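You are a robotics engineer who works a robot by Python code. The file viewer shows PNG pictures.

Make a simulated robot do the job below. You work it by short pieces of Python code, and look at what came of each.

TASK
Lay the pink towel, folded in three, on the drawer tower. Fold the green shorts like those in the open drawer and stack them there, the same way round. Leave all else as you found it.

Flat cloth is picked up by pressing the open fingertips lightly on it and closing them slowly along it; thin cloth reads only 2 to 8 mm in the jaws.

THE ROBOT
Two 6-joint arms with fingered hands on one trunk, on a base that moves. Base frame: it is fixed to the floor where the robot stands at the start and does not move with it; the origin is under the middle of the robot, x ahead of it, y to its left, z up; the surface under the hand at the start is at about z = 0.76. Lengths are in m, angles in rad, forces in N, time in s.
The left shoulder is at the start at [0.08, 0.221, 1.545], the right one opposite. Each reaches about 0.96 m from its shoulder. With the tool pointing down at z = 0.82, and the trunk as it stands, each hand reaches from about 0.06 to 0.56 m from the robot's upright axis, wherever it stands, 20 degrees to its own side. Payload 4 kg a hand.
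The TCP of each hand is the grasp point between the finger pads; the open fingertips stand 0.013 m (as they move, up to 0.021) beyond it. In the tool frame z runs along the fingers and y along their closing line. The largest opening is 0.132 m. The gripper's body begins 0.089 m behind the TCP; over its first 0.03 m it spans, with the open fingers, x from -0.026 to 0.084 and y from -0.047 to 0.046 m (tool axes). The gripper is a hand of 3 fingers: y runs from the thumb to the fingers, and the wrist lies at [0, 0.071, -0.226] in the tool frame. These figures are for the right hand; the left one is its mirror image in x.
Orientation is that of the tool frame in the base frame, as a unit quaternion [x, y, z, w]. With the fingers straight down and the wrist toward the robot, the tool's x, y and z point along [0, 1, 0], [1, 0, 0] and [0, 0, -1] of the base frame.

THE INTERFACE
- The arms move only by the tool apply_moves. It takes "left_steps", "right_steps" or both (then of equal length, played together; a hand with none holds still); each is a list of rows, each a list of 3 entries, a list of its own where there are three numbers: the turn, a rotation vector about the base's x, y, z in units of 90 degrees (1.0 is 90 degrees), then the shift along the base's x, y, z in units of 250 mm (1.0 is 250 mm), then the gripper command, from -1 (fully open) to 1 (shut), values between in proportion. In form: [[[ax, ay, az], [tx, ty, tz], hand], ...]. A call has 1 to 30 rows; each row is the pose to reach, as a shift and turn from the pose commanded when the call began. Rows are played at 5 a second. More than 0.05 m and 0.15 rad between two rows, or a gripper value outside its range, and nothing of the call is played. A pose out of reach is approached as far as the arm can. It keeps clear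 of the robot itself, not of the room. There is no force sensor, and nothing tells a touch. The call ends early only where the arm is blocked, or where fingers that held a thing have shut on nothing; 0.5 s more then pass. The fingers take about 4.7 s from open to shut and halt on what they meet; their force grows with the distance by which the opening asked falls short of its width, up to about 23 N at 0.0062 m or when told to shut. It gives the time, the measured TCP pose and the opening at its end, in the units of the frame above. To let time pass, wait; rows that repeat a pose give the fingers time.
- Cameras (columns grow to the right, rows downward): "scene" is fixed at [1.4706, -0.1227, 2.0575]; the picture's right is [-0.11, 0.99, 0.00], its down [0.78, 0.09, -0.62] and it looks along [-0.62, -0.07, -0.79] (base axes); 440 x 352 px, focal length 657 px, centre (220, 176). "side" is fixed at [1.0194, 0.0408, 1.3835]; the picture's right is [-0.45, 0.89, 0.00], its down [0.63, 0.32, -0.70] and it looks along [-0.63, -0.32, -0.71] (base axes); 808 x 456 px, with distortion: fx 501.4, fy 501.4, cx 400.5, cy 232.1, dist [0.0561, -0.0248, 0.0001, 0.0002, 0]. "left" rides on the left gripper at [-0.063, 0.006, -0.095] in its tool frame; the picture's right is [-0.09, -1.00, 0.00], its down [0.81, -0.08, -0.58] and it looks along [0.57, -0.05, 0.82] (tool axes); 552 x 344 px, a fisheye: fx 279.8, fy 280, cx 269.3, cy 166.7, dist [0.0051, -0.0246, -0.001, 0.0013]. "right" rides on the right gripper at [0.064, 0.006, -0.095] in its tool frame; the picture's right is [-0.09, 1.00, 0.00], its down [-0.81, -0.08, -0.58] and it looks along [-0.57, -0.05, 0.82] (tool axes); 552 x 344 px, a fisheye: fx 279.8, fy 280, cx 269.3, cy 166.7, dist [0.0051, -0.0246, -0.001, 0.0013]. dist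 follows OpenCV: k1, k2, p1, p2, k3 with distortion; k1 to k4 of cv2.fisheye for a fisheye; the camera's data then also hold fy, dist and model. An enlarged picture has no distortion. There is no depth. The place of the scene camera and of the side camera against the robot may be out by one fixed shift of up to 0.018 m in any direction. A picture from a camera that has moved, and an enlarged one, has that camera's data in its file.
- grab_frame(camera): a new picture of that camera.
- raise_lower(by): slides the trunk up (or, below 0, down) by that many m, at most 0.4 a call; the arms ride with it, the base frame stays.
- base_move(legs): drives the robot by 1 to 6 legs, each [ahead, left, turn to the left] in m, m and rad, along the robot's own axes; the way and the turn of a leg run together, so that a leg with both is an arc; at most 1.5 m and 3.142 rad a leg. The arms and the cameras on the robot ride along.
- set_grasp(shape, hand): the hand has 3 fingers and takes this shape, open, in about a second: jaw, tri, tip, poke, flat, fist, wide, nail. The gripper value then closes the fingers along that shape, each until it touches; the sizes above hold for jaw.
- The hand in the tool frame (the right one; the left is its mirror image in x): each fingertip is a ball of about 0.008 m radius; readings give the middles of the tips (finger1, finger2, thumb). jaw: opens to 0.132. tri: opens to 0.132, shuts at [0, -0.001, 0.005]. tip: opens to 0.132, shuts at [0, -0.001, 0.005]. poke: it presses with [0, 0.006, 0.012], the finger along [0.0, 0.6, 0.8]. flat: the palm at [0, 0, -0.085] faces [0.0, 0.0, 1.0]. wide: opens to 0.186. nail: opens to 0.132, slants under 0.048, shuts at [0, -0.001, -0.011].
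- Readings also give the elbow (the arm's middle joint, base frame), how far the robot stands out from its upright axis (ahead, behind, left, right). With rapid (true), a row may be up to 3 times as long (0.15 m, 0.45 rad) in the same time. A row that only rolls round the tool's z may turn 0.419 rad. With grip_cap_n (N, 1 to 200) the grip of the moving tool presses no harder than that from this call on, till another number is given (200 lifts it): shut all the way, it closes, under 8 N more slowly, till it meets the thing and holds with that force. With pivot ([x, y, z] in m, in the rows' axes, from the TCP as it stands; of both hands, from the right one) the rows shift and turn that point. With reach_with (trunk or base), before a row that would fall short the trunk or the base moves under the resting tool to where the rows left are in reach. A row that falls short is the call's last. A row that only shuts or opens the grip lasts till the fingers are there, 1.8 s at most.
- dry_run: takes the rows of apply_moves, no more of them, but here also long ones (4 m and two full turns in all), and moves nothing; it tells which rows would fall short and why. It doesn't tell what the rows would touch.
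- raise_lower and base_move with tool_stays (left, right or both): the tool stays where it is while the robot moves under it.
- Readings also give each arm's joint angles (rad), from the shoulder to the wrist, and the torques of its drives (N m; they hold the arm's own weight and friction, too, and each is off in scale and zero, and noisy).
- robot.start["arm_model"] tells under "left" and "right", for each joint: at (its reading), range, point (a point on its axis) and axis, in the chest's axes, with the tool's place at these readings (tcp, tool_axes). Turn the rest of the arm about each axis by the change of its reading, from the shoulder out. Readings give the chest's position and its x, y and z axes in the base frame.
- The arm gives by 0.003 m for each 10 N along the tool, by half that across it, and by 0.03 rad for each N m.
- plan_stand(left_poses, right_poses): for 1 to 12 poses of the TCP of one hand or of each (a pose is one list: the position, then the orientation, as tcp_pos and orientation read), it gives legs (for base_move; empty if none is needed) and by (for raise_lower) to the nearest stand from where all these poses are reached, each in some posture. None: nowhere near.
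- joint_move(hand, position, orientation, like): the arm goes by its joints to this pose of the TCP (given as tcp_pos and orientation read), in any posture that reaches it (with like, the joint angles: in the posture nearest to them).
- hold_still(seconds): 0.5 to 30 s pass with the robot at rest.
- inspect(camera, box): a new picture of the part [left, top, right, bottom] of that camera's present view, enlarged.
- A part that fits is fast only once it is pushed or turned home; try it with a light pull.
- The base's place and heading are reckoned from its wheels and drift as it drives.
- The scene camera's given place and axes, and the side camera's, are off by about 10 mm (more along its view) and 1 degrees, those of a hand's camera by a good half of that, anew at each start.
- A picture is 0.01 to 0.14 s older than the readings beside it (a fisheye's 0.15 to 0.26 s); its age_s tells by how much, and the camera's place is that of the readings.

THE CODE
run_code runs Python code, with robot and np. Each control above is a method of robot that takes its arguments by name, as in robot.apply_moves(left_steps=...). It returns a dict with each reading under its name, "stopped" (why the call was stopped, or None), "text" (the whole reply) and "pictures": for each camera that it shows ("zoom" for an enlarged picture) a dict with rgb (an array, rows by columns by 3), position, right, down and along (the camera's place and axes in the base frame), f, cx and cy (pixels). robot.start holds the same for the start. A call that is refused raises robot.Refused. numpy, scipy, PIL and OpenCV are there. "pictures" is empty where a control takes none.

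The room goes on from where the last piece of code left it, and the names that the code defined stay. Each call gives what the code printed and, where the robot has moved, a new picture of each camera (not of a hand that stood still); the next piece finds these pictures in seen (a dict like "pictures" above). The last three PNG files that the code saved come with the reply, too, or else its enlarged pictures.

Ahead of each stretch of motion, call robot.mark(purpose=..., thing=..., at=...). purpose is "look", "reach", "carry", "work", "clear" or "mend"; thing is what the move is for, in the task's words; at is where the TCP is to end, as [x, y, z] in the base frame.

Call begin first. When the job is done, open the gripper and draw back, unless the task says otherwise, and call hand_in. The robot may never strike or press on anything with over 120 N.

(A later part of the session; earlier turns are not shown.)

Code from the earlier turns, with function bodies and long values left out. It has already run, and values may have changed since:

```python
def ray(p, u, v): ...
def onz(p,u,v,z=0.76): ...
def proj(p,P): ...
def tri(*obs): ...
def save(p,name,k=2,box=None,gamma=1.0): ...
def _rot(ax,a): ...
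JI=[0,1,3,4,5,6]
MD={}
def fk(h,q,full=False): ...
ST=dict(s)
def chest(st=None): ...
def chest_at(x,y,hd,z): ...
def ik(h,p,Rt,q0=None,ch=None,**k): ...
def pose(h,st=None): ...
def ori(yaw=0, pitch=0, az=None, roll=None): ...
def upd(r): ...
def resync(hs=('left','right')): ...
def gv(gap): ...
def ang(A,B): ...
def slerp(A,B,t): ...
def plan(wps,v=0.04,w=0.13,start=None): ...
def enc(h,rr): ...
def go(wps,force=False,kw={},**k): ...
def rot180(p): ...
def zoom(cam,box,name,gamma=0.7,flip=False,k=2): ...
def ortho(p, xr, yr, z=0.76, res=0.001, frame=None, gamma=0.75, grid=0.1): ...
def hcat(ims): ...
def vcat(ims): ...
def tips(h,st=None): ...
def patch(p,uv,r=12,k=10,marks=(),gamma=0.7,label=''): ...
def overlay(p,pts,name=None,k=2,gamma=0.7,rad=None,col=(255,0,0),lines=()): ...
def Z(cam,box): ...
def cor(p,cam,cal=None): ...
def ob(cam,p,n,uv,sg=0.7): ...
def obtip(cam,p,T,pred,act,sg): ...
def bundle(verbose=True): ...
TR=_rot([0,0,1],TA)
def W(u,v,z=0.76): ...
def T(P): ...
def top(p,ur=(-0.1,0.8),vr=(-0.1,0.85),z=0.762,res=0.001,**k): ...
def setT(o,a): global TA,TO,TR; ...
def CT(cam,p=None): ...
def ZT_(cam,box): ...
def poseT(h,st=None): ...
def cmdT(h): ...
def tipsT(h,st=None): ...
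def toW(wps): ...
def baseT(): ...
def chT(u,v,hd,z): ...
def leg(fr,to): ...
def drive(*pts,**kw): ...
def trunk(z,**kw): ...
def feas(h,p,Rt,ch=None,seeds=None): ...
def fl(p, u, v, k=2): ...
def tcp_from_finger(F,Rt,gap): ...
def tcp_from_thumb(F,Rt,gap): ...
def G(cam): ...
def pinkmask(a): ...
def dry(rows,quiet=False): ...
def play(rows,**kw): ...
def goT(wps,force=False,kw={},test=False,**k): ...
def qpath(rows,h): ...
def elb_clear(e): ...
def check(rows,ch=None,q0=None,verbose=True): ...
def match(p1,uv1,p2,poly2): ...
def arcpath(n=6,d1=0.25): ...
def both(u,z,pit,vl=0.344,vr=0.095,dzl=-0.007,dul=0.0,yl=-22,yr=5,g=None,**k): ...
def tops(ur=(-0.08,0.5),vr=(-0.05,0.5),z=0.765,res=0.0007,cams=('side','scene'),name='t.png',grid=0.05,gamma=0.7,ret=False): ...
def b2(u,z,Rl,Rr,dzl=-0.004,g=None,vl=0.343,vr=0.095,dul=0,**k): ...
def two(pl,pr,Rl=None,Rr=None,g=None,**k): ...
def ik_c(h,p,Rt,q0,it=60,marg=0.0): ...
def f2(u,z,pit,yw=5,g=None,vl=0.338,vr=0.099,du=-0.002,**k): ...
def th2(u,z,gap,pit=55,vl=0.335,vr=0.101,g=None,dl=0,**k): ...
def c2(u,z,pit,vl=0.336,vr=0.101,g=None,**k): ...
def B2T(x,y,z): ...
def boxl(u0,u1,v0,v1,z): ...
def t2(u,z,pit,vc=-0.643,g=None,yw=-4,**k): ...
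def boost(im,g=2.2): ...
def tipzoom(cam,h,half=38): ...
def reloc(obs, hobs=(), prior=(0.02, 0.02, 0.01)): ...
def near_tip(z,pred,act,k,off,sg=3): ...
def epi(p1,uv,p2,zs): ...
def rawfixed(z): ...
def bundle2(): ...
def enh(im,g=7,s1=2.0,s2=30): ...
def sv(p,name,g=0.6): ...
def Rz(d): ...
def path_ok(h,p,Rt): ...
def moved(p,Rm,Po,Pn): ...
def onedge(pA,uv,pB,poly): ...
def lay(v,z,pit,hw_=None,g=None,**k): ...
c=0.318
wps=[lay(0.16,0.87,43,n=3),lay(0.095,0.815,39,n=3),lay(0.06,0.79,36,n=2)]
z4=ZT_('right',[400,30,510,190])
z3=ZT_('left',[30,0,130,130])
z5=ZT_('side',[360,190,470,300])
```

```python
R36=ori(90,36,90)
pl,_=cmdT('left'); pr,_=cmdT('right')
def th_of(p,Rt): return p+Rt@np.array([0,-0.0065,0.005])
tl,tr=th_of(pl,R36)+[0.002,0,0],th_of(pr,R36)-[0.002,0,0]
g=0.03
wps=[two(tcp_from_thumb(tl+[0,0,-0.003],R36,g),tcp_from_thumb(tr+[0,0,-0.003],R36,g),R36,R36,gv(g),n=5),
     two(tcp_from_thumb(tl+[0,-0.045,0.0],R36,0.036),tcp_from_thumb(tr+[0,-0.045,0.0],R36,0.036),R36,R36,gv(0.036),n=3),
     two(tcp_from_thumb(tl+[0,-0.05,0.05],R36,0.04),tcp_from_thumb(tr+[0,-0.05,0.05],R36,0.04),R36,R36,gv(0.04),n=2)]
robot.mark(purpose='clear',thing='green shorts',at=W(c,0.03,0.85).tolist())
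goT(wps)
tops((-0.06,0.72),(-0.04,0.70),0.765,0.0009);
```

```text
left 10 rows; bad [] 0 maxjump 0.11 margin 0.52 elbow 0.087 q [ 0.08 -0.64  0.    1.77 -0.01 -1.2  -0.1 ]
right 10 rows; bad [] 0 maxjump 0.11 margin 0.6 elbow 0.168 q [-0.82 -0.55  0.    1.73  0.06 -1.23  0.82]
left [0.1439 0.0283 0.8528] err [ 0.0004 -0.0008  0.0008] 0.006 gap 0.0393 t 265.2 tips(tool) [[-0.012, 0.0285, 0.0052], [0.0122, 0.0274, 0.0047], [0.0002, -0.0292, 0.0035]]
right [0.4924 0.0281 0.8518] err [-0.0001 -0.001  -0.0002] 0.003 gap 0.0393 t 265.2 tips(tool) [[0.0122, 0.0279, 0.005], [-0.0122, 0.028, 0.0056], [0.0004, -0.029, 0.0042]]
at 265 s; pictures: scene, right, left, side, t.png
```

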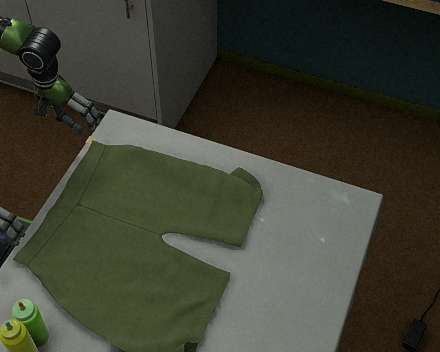

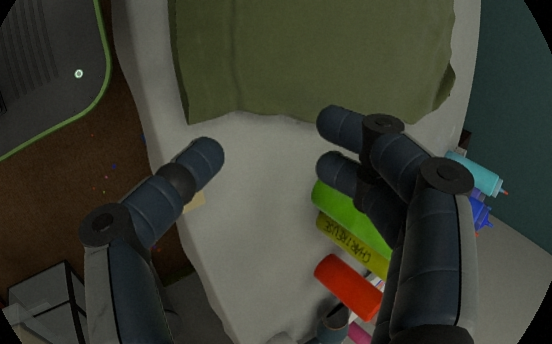

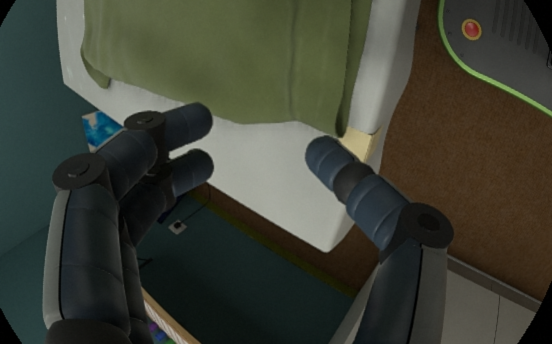

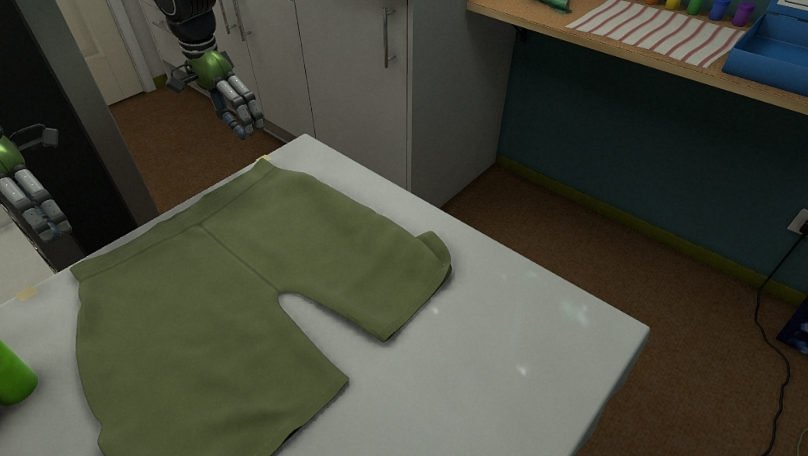

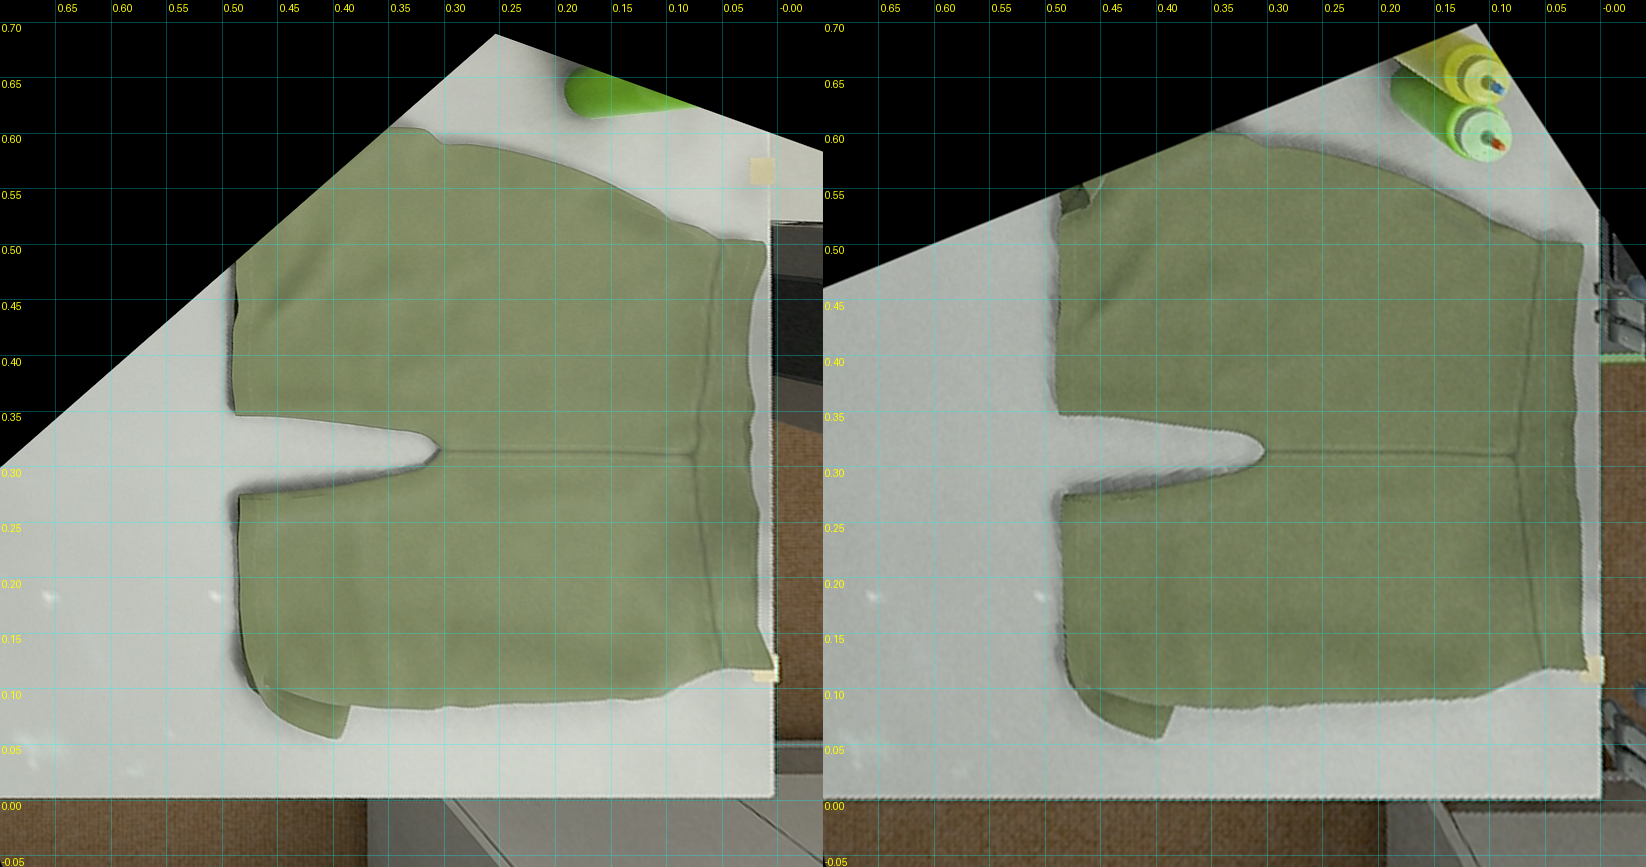

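```python
bt=baseT(); print(bt)
seeds_r=[ST['right_joint angles'],[0,0.3,0,1.3,0,-1.5,0],[0,0.3,0,1.3,1,-1.3,0],[0,0.3,0,1.3,-1,-1.3,0],[0,0.3,0,1.3,0,-1.3,1.5],[0,0.3,0,1.3,0,-1.3,-1.5]]
for cz in (1.4,1.33,1.26):
    ch=chT(*bt,cz)
    for yaw in (0,45,90,180,225):
        print(cz,yaw,[ (pit,)+feas('right',(0.60,0.47,0.775),ori(yaw,pit,90),ch,seeds_r)[:2] for pit in (0,15,30)])
```

```text
[ 0.3795 -0.2173 91.4501]
1.4 0 [(0, False, np.float64(0.3)), (15, True, np.float64(0.69)), (30, True, np.float64(0.83))]
1.4 45 [(0, False, np.float64(0.3)), (15, True, np.float64(0.45)), (30, True, np.float64(0.51))]
1.4 90 [(0, False, np.float64(0.21)), (15, False, np.float64(0.3)), (30, True, np.float64(0.41))]
1.4 180 [(0, False, np.float64(0.3)), (15, True, np.float64(0.69)), (30, True, np.float64(0.84))]
1.4 225 [(0, True, np.float64(0.83)), (15, True, np.float64(1.06)), (30, True, np.float64(1.14))]
1.33 0 [(0, True, np.float64(0.42)), (15, True, np.float64(0.51)), (30, True, np.float64(0.68))]
1.33 45 [(0, False, np.float64(0.21)), (15, True, np.float64(0.17)), (30, True, np.float64(0.31))]
1.33 90 [(0, False, np.float64(0.07)), (15, True, np.float64(0.06)), (30, True, np.float64(0.18))]
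1.33 180 [(0, True, np.float64(0.43)), (15, True, np.float64(0.52)), (30, True, np.float64(0.68))]
1.33 225 [(0, True, np.float64(0.81)), (15, True, np.float64(0.98)), (30, True, np.float64(1.13))]
1.26 0 [(0, True, np.float64(0.25)), (15, True, np.float64(0.36)), (30, True, np.float64(0.53))]
1.26 45 [(0, False, np.float64(0.0)), (15, False, np.float64(0.0)), (30, True, np.float64(0.14))]
1.26 90 [(0, False, np.float64(0.0)), (15, False, np.float64(0.0)), (30, False, np.float64(0.0))]
1.26 180 [(0, True, np.float64(0.26)), (15, True, np.float64(0.37)), (30, True, np.float64(0.54))]
1.26 225 [(0, True, np.float64(0.64)), (15, True, np.float64(0.84)), (30, True, np.float64(0.94))]
at 265 s; pictures: none, as the robot has not moved
```

```python
wps=[{'right':((0.50,0.14,1.02),ori(65,36,90),None),'left':((0.15,0.10,1.0),ori(90,38,90),None)},
     {'right':((0.575,0.41,1.14),ori(10,28,90),None),'left':((0.16,0.16,1.16),ori(90,48,90),None)}]
robot.mark(purpose='reach',thing='green shorts',at=W(0.58,0.46,0.78).tolist())
r=goT(wps)
if r:
    trunk(1.33)
    print(poseT('right')[0],poseT('left')[0])
    zA=ZT_('right',[130,0,430,200]); overlay(zA,[],'a1.png',k=2,gamma=0.6)
    ortho(G('right'),(0.42,0.70),(0.25,0.58),0.768,0.0004,grid=0.05).save('a2.png')
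```

```text
left 14 rows; bad [] 0 maxjump 0.08 margin 0.03 elbow 0.091 q [-0.06 -0.44  0.    2.54 -0.01 -1.96  0.03]
right 14 rows; bad [] 0 maxjump 0.16 margin 0.19 elbow 0.122 q [ 0.13  0.26  0.    1.77  0.73 -1.72  1.34]
left [0.1601 0.1595 1.1607] err [ 0.0001 -0.0005  0.0007] 0.005 gap 0.0393 t 268.8 tips(tool) [[-0.012, 0.0285, 0.0052], [0.0122, 0.0274, 0.0047], [0.0002, -0.0292, 0.0035]]
right [0.5761 0.4099 1.1405] err [ 0.0011 -0.0001  0.0005] 0.004 gap 0.0396 t 268.8 tips(tool) [[0.0122, 0.0279, 0.005], [-0.0122, 0.028, 0.0056], [0.0004, -0.029, 0.0042]]
chest [0.6086, -0.8773, 1.3298] None
[0.5756 0.4098 0.8905] [0.1603 0.1603 0.9108]
at 273 s; pictures: scene, right, left, side, a1.png, a2.png
```

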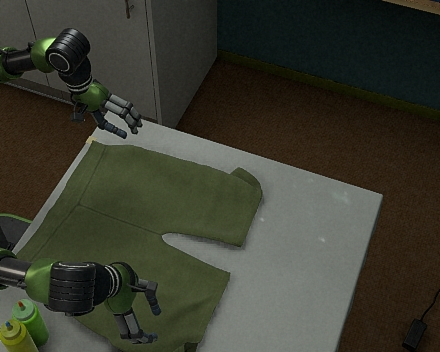

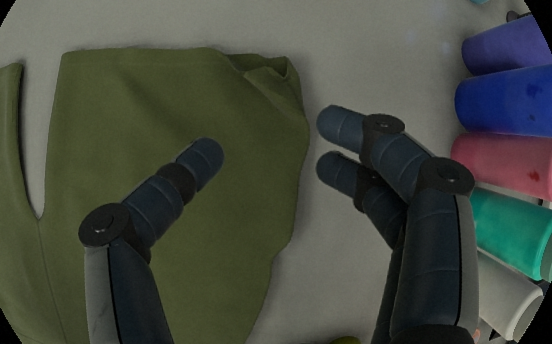

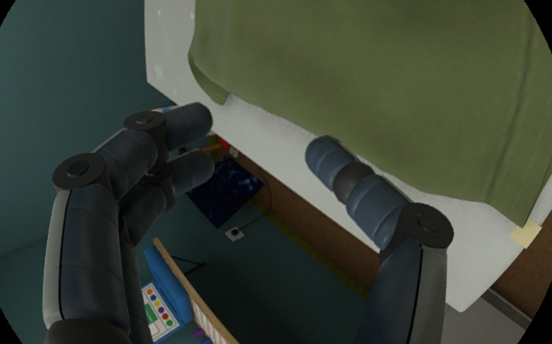

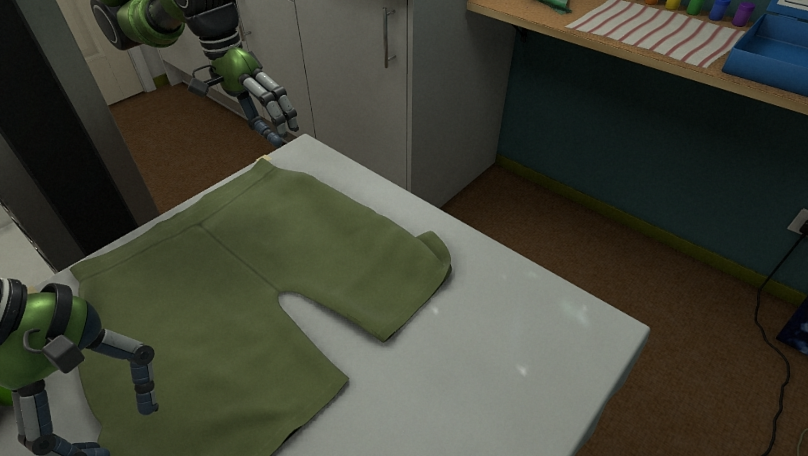

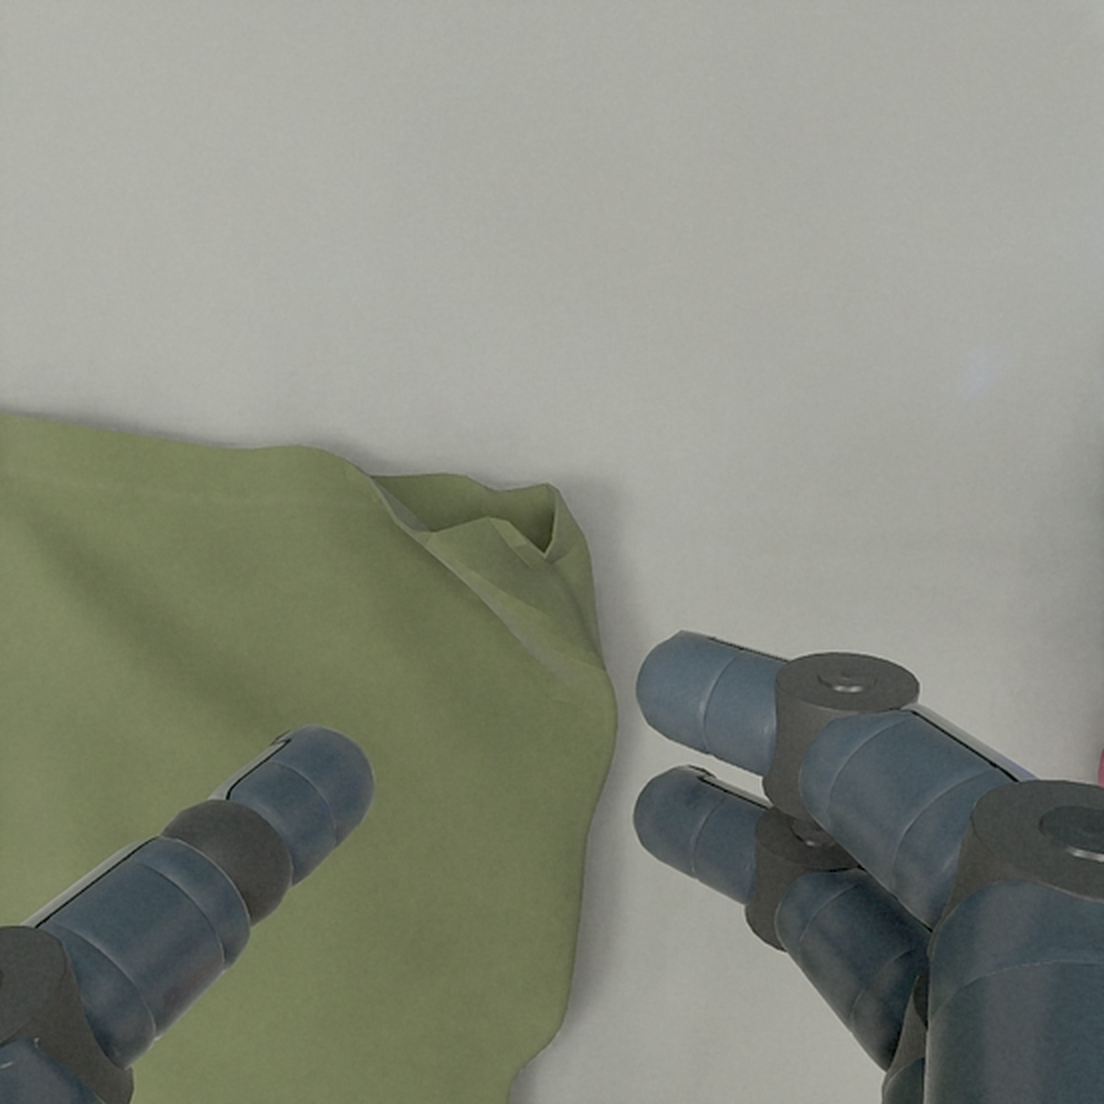

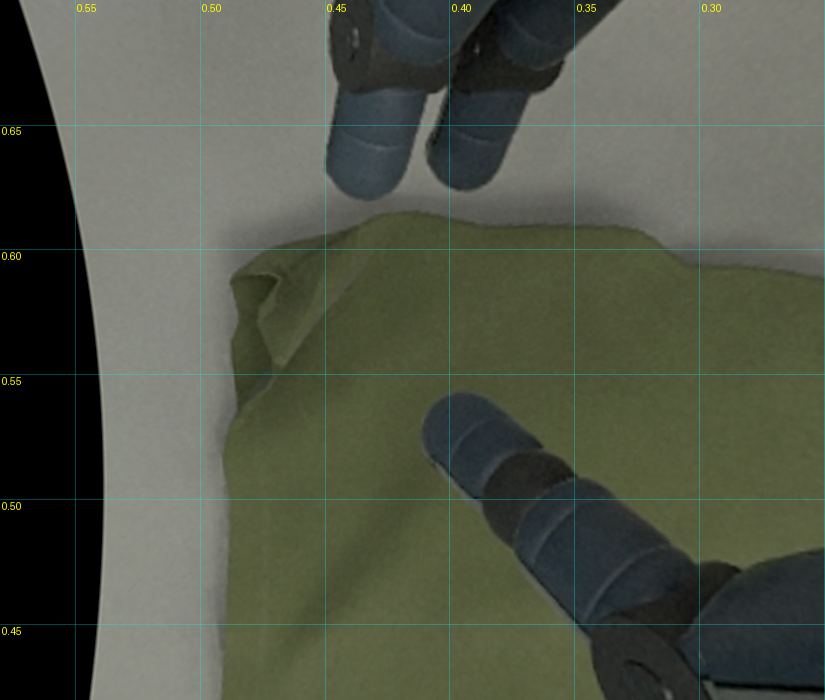

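```python
zB=ZT_('right',[215,35,315,125]); overlay(zB,[],'a1.png',k=2,gamma=0.55)
zC=ZT_('scene',[165,325,215,352]); overlay(zC,[],'a2.png',k=2.5,gamma=0.55)
print(zB['position'])
```

```text
[0.5686 0.42   1.0071]
at 273 s; pictures: a1.png, a2.png
```

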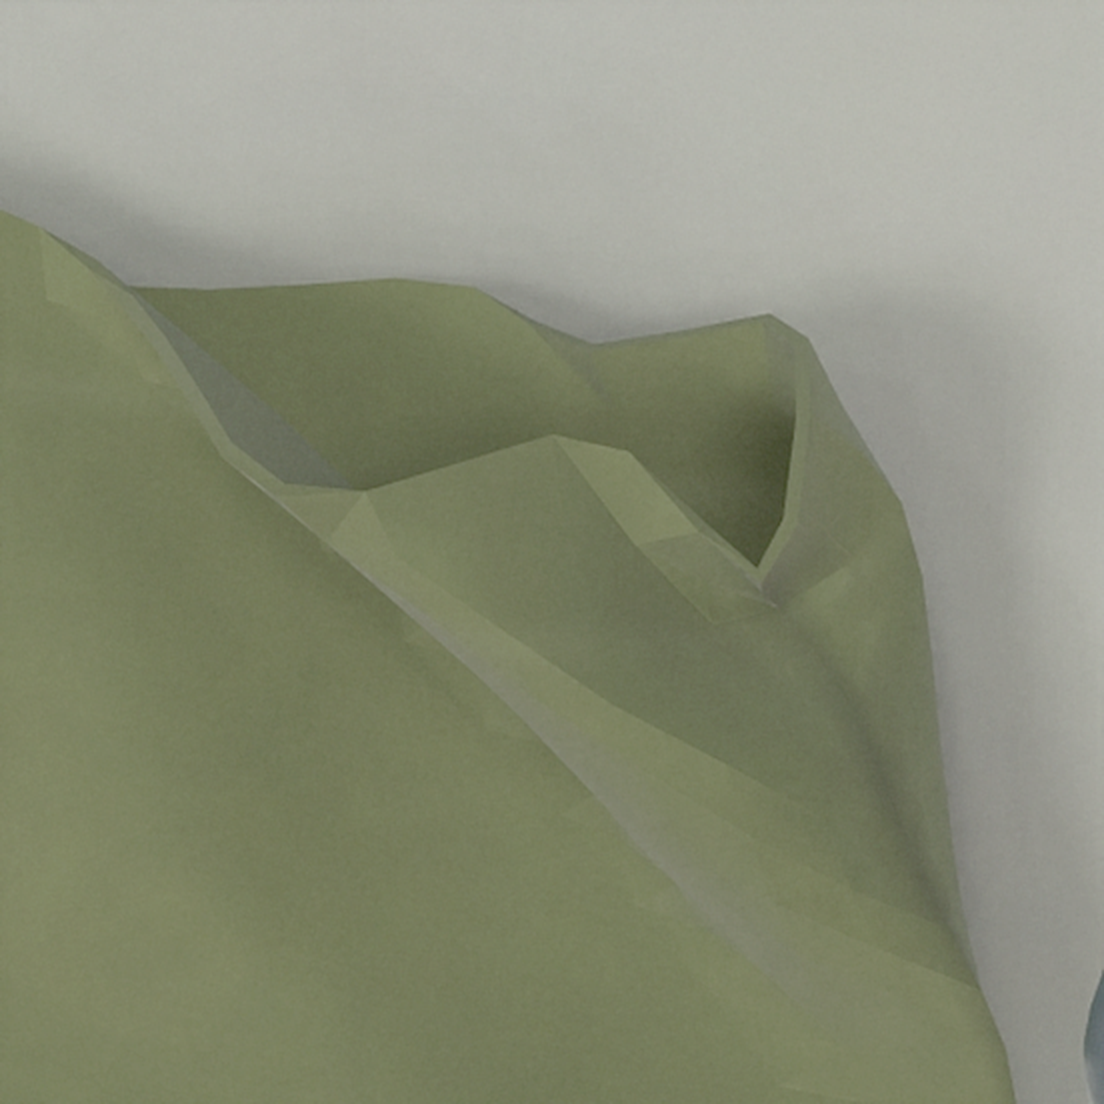

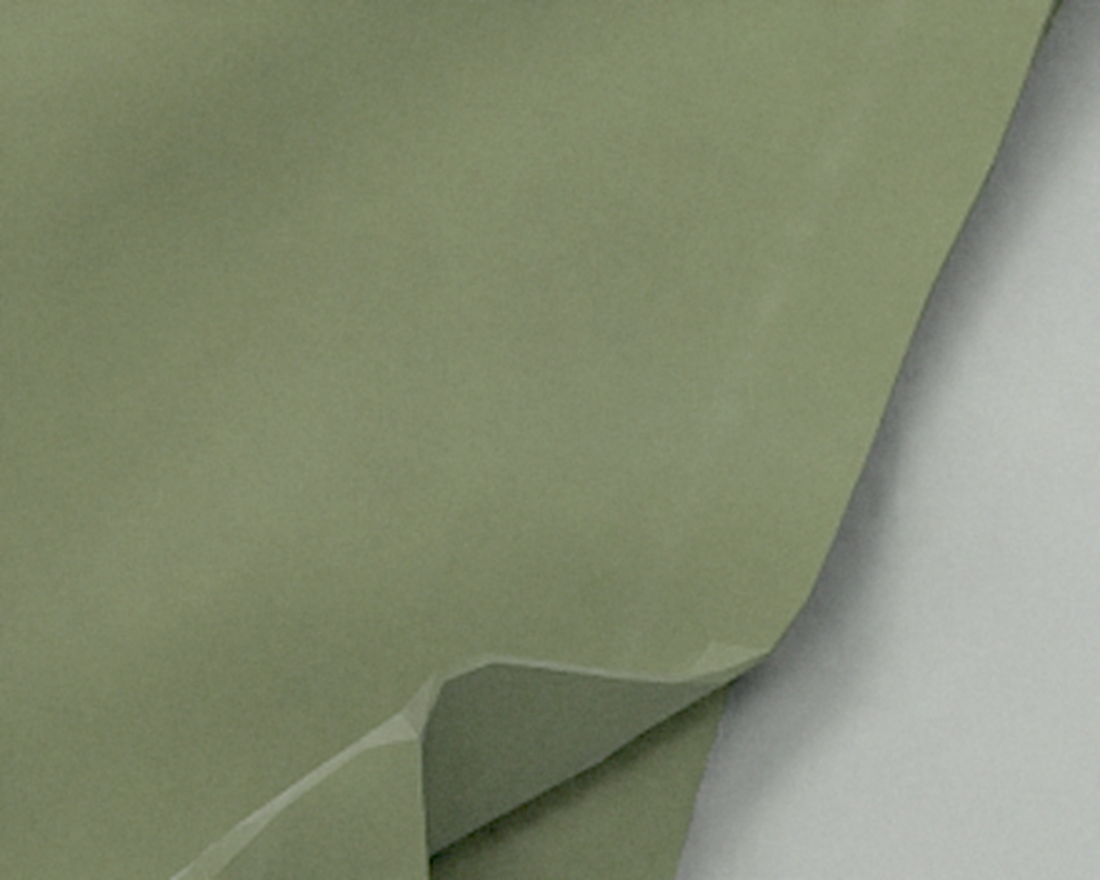

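```python
Rc=ori(15,6,90); print(Rc.round(2))
Th=np.array([0.569,0.456,0.7765]); yv=Rc[:,1].copy(); yv[2]=0
P0=tcp_from_thumb(Th,Rc,0.042)
wps=[{'right':(P0+[0,-0.005,0.045],slerp(cmdT('right')[1],Rc,0.8),gv(0.042)),'v':0.03},{'right':(P0,Rc,None),'v':0.018}]
goT(wps+[{'right':(tcp_from_thumb(Th,Rc,0.0),Rc,1.0),'n':9}],test=True)
robot.mark(purpose='reach',thing='green shorts',at=W(*P0).tolist())
goT(wps)
print(tipsT('right'))
zB=ZT_('right',[165,20,385,240]); overlay(zB,[],'a1.png',k=2,gamma=0.55);
```

```text
[[-0.26  0.97  0.  ]
 [ 0.96  0.26  0.1 ]
 [ 0.1   0.03 -0.99]]
right 15 rows; bad [] 0 maxjump 0.24 margin 0.22 elbow 0.318 q [ 0.11  0.63  0.    0.93  0.67 -1.7   1.23]
DRY: every row is in reach
right 6 rows; bad [] 0 maxjump 0.24 margin 0.22 elbow 0.318 q [ 0.14  0.66  0.    0.88  0.66 -1.7   1.19]
right [0.5977 0.4636 0.7802] err [-0.0003  0.0003 -0.0006] 0.006 gap 0.0413 t 274.7 tips(tool) [[0.0117, 0.0285, 0.0045], [-0.0108, 0.0287, 0.0044], [-0.0008, -0.0309, 0.0039]]
[[0.6222 0.4826 0.7779]
 [0.6282 0.461  0.7756]
 [0.5681 0.4554 0.7753]]
at 275 s; pictures: scene, right, side, a1.png
```

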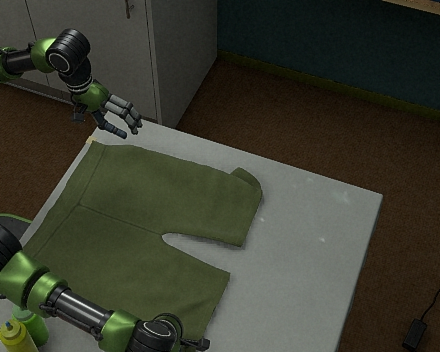

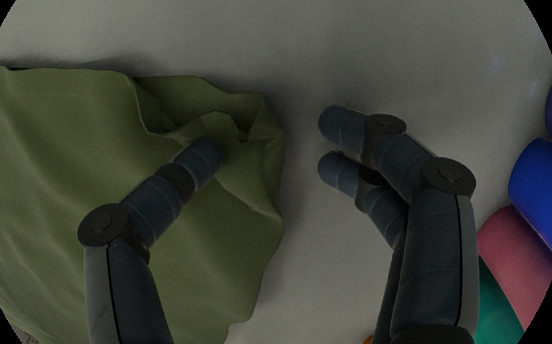

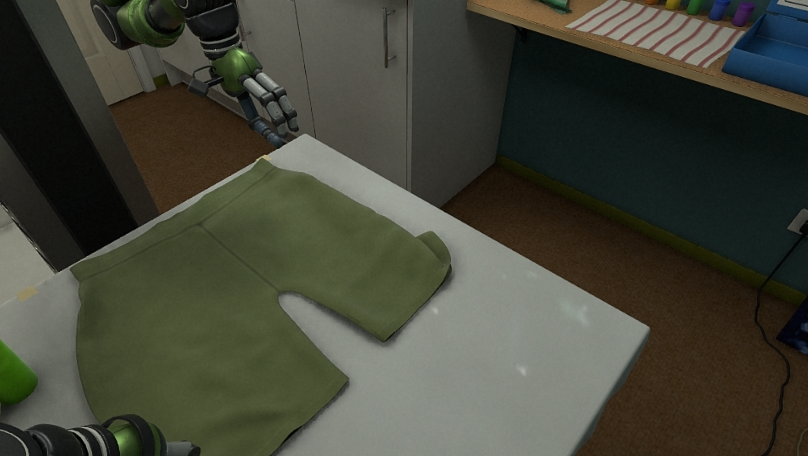

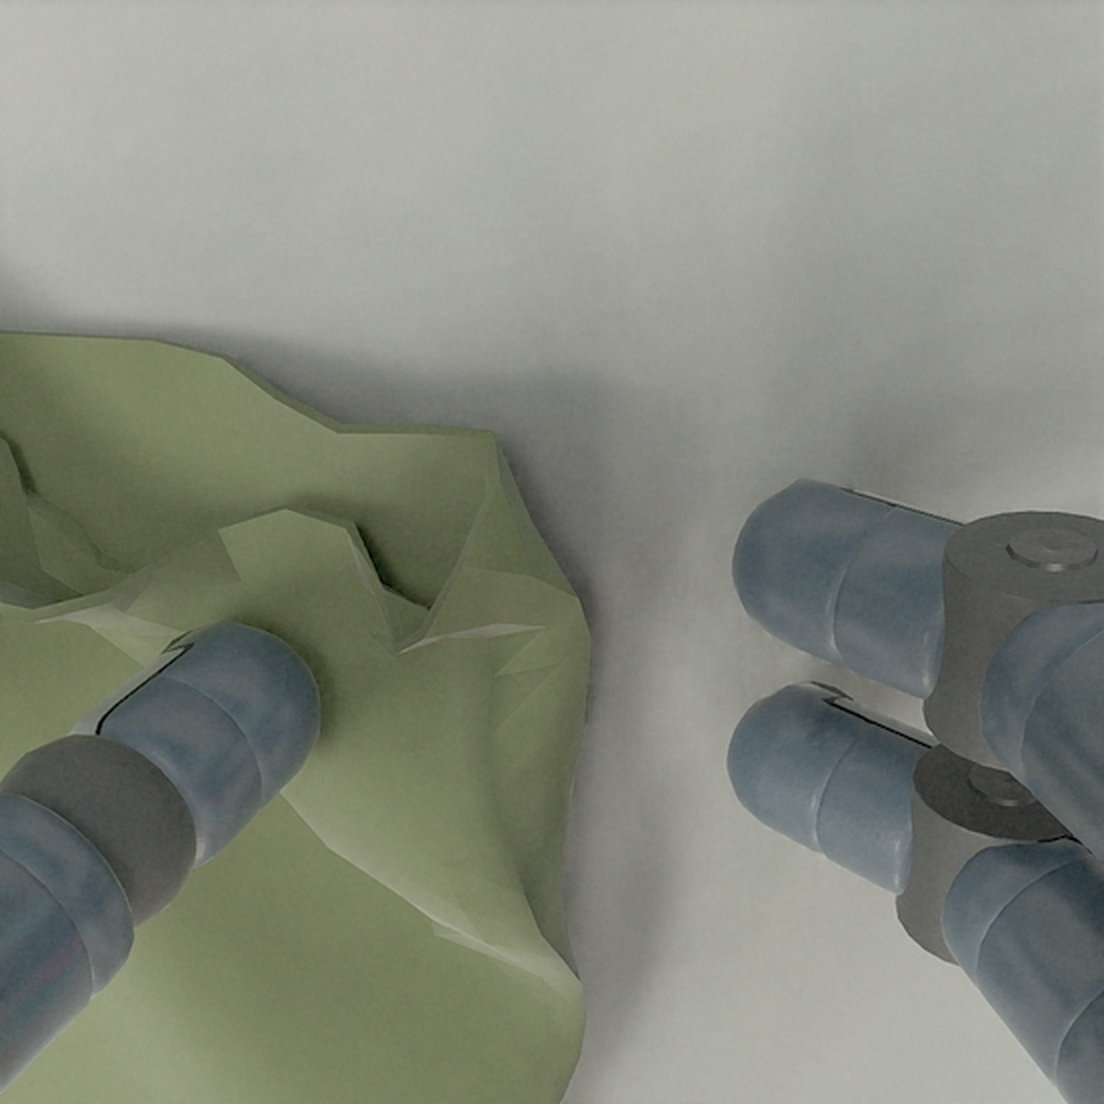

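```python
robot.mark(purpose='work',thing='green shorts',at=W(0.62,0.48,0.78).tolist())
wps=[{'right':(tcp_from_thumb([0.578,0.461,0.7745],Rc,0.038),Rc,gv(0.038)),'n':1},
     {'right':(tcp_from_thumb([0.604,0.476,0.774],Rc,0.03),Rc,gv(0.03)),'n':4},
     {'right':(tcp_from_thumb([0.607,0.477,0.81],Rc,0.03),Rc,None),'n':2}]
goT(wps)
zB=ZT_('right',[120,20,385,285]); overlay(zB,[],'a1.png',k=2,gamma=0.55)
tops((-0.06,0.72),(-0.04,0.70),0.765,0.0009);
```

```text
right 7 rows; bad [] 0 maxjump 0.09 margin 0.25 elbow 0.417 q [ 0.19  0.74  0.    0.83  0.66 -1.76  1.17]
right [0.6299 0.4818 0.8134] err [-0.0003 -0.001  -0.0007] 0.006 gap 0.0307 t 276.7 tips(tool) [[0.0116, 0.023, 0.0055], [-0.0119, 0.0226, 0.0047], [-0.0001, -0.0244, 0.0043]]
at 277 s; pictures: scene, right, side, a1.png, t.png
```

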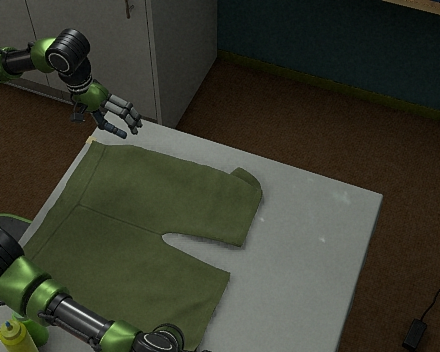

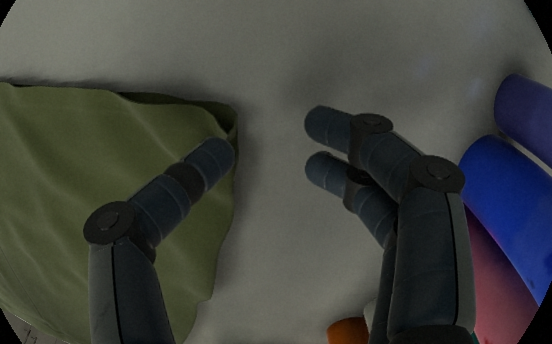

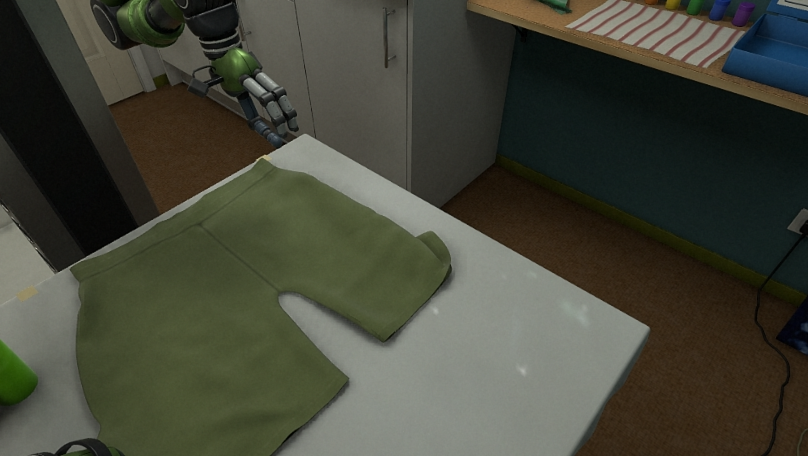

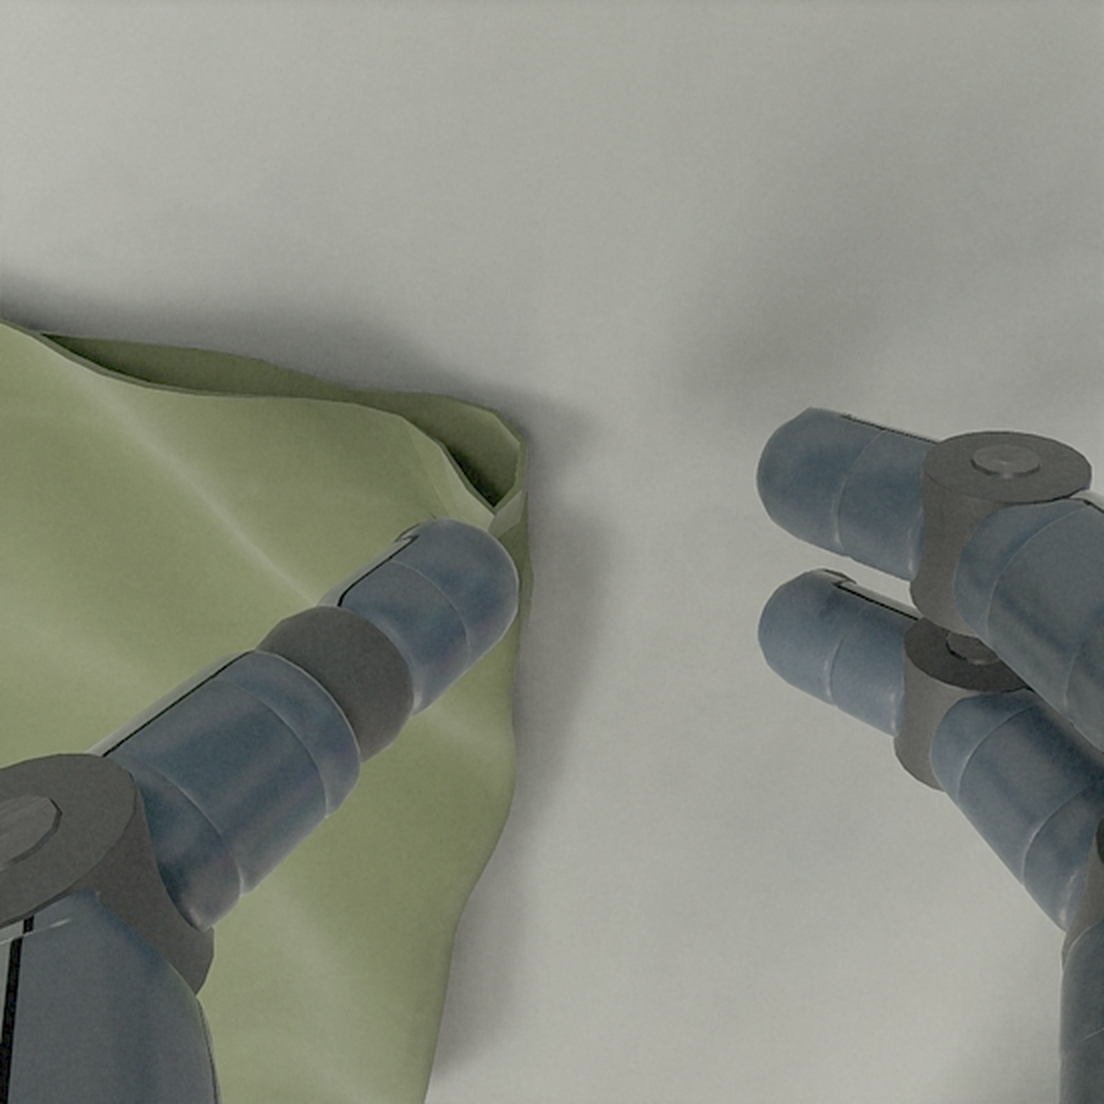

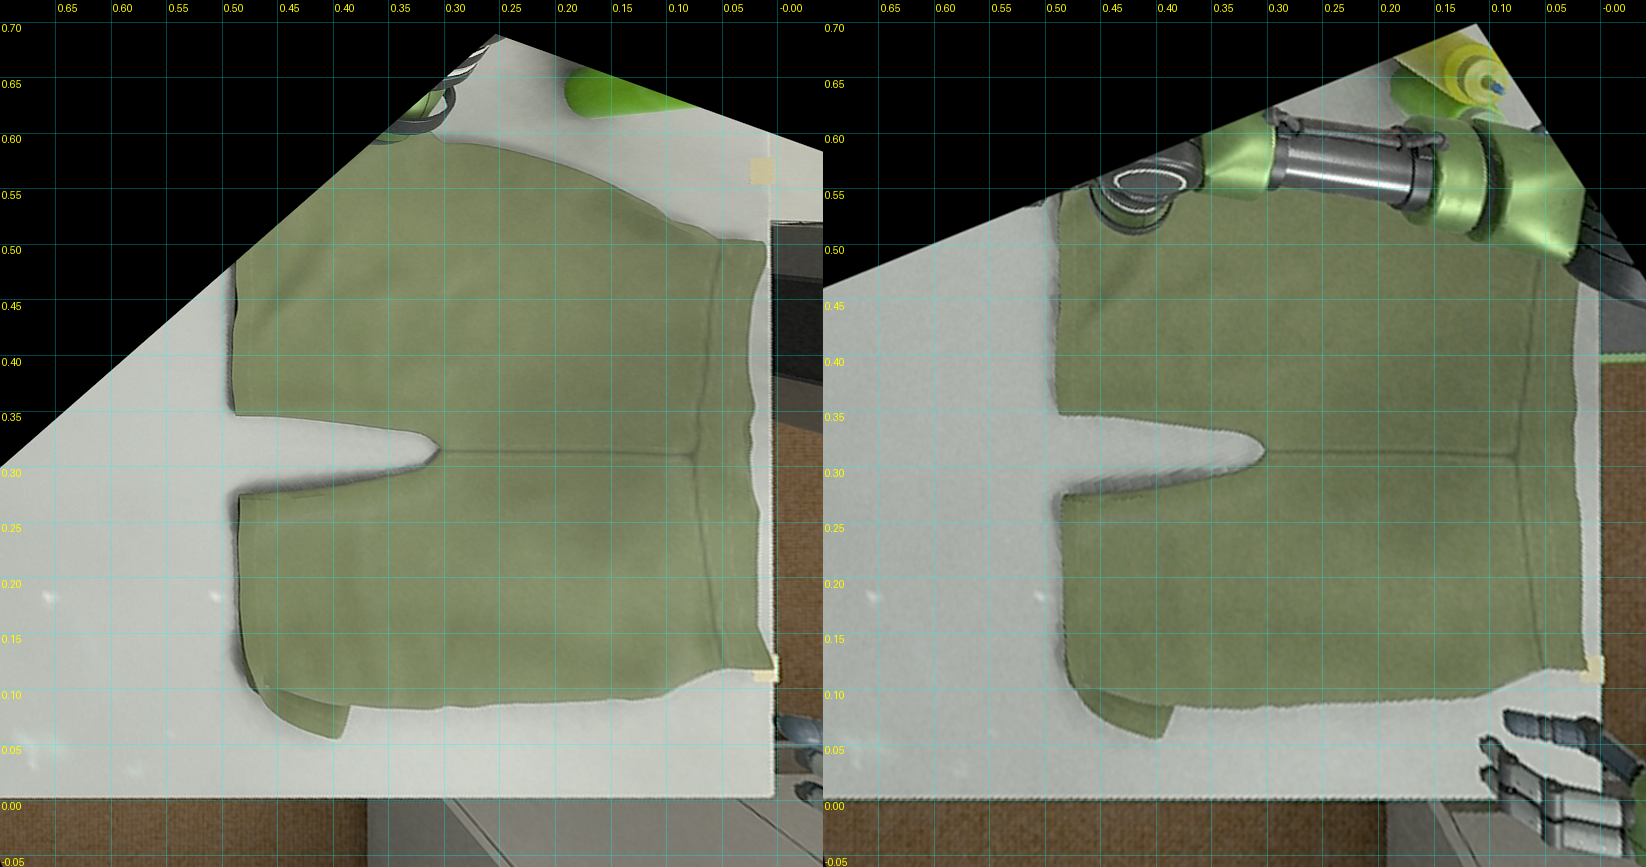

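```python
print('right hem corner',onz(zB,522/2,440/2,0.768),onz(zB,497/2,512/2,0.778))
zs=ZT_('side',[360,190,470,300]); zc=ZT_('scene',[215,155,275,215]); zl=ZT_('left',[170,20,270,120])
hcat([overlay(zc,[],None,k=2,gamma=0.6),overlay(zl,[],None,k=1.5,gamma=0.6)]).save('a1.png')
def ikpath(h,path,ch,q0):
    q=np.array(q0,float); out=[]; mm=9; ec=9; bad=0; mj=0
    for i,(p,Rt) in enumerate(path):
        q1,ep,er=ik(h,W(*p),TR@Rt,q,ch,it=120 if i==0 else 40); bad+=int(ep>0.003 or er>0.02)
        if i: mj=max(mj,np.abs(q1-q).max())
        q=q1; rg=MD[h]['rg']; mm=min(mm,np.minimum(q-rg[:,0],rg[:,1]-q)[JI].min()); ec=min(ec,elb_clear(fk(h,q,True)[2][2])); out.append(q)
    return bad,round(float(mm),2),round(float(ec),3),round(float(mj),2),out[0].round(2),out[-1].round(2)
def dense(keys,n=6):
    o=[]
    for (a,A),(b,B) in zip(keys[:-1],keys[1:]):
        o+=[(np.array(a)+(np.array(b)-np.array(a))*t,slerp(A,B,t)) for t in np.arange(n)/n]
    return o+[(np.array(keys[-1][0]),keys[-1][1])]
for cz in (1.33,1.42):
  ch=chT(-0.14,0.25,0,cz)
  for yaw in (205,25):
    for q7 in (2.5,-2.5) if yaw>90 else (0,):
        k=[((0.065,0.405,0.775),ori(yaw,0,0)),((0.07,0.465,0.84),ori(yaw,0,0)),((0.33,0.465,1.03),ori(yaw+5,15,0)),((0.60,0.465,0.79),ori(yaw+10,20,0))]
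        print('L',cz,yaw,q7,ikpath('left',dense(k),ch,[0,-0.6,0,2,0,-1,q7]))
  for yaw in (165,195,0):
    for q7 in (2.5,-2.5) if yaw>90 else (0,):
        k=[((0.135,0.035,0.775),ori(yaw,0,0)),((0.312,0.035,0.92),ori(yaw,5,0)),((0.49,0.035,0.79),ori(yaw,15,0))]
        print('R',cz,yaw,q7,ikpath('right',dense(k),ch,[0,-0.6,0,2,0,-1,q7]))
print(ST['left_joint angles'],ST['right_joint angles'])
```

```text
right hem corner [0.6117 0.4824 0.768 ] [0.6097 0.4735 0.778 ]
L 1.33 205 2.5 (19, 0.0, 0.0, 0.49, array([ 0.41, -1.06,  0.  ,  2.39,  0.27, -0.64,  3.  ]), array([ 0.14,  0.43,  0.  ,  0.94,  0.53, -0.23,  3.  ]))
L 1.33 205 -2.5 (5, 0.0, 0.132, 0.3, array([-1.02, -0.75,  0.  ,  2.35, -0.69, -1.52, -1.68]), array([-0.09,  0.42,  0.  ,  1.2 , -0.65, -0.81, -2.11]))
L 1.33 25 0 (17, 0.0, 0.114, 0.5, array([-0.36, -0.62,  0.  ,  2.26,  0.5 , -2.01,  0.95]), array([ 0.05,  0.84,  0.  ,  0.58,  0.37, -1.69,  0.48]))
R 1.33 165 2.5 (13, 0.0, 0.031, 0.15, array([ 0.3 , -0.76,  0.  ,  2.34,  0.18, -0.87,  3.  ]), array([ 0.13,  0.09,  0.  ,  1.62,  0.25, -0.72,  3.  ]))
R 1.33 165 -2.5 (0, 0.14, 0.113, 0.14, array([-0.18, -0.71,  0.  ,  2.33, -0.33, -1.  , -2.61]), array([-0.05,  0.12,  0.  ,  1.64, -0.28, -0.84, -2.72]))
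R 1.33 195 2.5 (0, 0.12, 0.075, 0.14, array([ 0.11, -0.71,  0.  ,  2.33,  0.29, -0.98,  2.69]), array([ 0.03,  0.12,  0.  ,  1.64,  0.26, -0.84,  2.74]))
R 1.33 195 -2.5 (13, 0.0, 0.132, 0.15, array([-0.31, -0.75,  0.  ,  2.34, -0.16, -0.88, -3.  ]), array([-0.14,  0.09,  0.  ,  1.62, -0.24, -0.73, -3.  ]))
R 1.33 0 0 (13, 0.0, 0.102, 0.21, array([-0.03, -0.56,  0.  ,  2.14,  0.02, -2.01,  0.03]), array([-0.01,  0.54,  0.  ,  1.07,  0.01, -2.01,  0.01]))
L 1.42 205 2.5 (18, 0.0, 0.0, 1.7, array([ 0.36, -0.93,  0.  ,  2.1 ,  0.29, -0.47,  3.  ]), array([-0.09,  0.49,  0.  ,  0.82,  2.22,  0.58,  1.38]))
L 1.42 205 -2.5 (0, 0.12, 0.127, 0.42, array([-1.02, -0.7 ,  0.  ,  2.06, -0.71, -1.34, -1.53]), array([-0.09,  0.49,  0.  ,  0.82, -0.92, -0.58, -1.76]))
L 1.42 25 0 (16, 0.0, 0.108, 0.43, array([-0.21, -0.5 ,  0.  ,  1.97,  0.44, -2.01,  0.73]), array([ 0.05,  0.84,  0.  ,  0.33,  0.36, -1.41,  0.39]))
R 1.42 165 2.5 (13, 0.0, 0.043, 0.18, array([ 0.27, -0.7 ,  0.  ,  2.05,  0.18, -0.65,  3.  ]), array([ 0.11,  0.12,  0.  ,  1.32,  0.27, -0.46,  3.  ]))
R 1.42 165 -2.5 (0, 0.21, 0.112, 0.17, array([-0.18, -0.66,  0.  ,  2.05, -0.4 , -0.78, -2.5 ]), array([-0.05,  0.13,  0.  ,  1.36, -0.38, -0.59, -2.59]))
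R 1.42 195 2.5 (0, 0.18, 0.077, 0.17, array([ 0.11, -0.67,  0.  ,  2.05,  0.35, -0.75,  2.59]), array([ 0.03,  0.13,  0.  ,  1.36,  0.36, -0.58,  2.62]))
R 1.42 195 -2.5 (13, 0.0, 0.128, 0.18, array([-0.28, -0.69,  0.  ,  2.05, -0.17, -0.66, -3.  ]), array([-0.12,  0.12,  0.  ,  1.33, -0.27, -0.46, -3.  ]))
R 1.42 0 0 (11, 0.0, 0.104, 0.23, array([-0.02, -0.39,  0.  ,  1.83,  0.01, -2.01,  0.02]), array([-0.01,  0.55,  0.  ,  0.84,  0.  , -1.84,  0.01]))
[-0.051, -0.463, 0.0, 2.553, -0.007, -1.948, 0.023] [0.185, 0.71, 0.0, 0.885, 0.654, -1.772, 1.183]
at 277 s; pictures: a1.png
```

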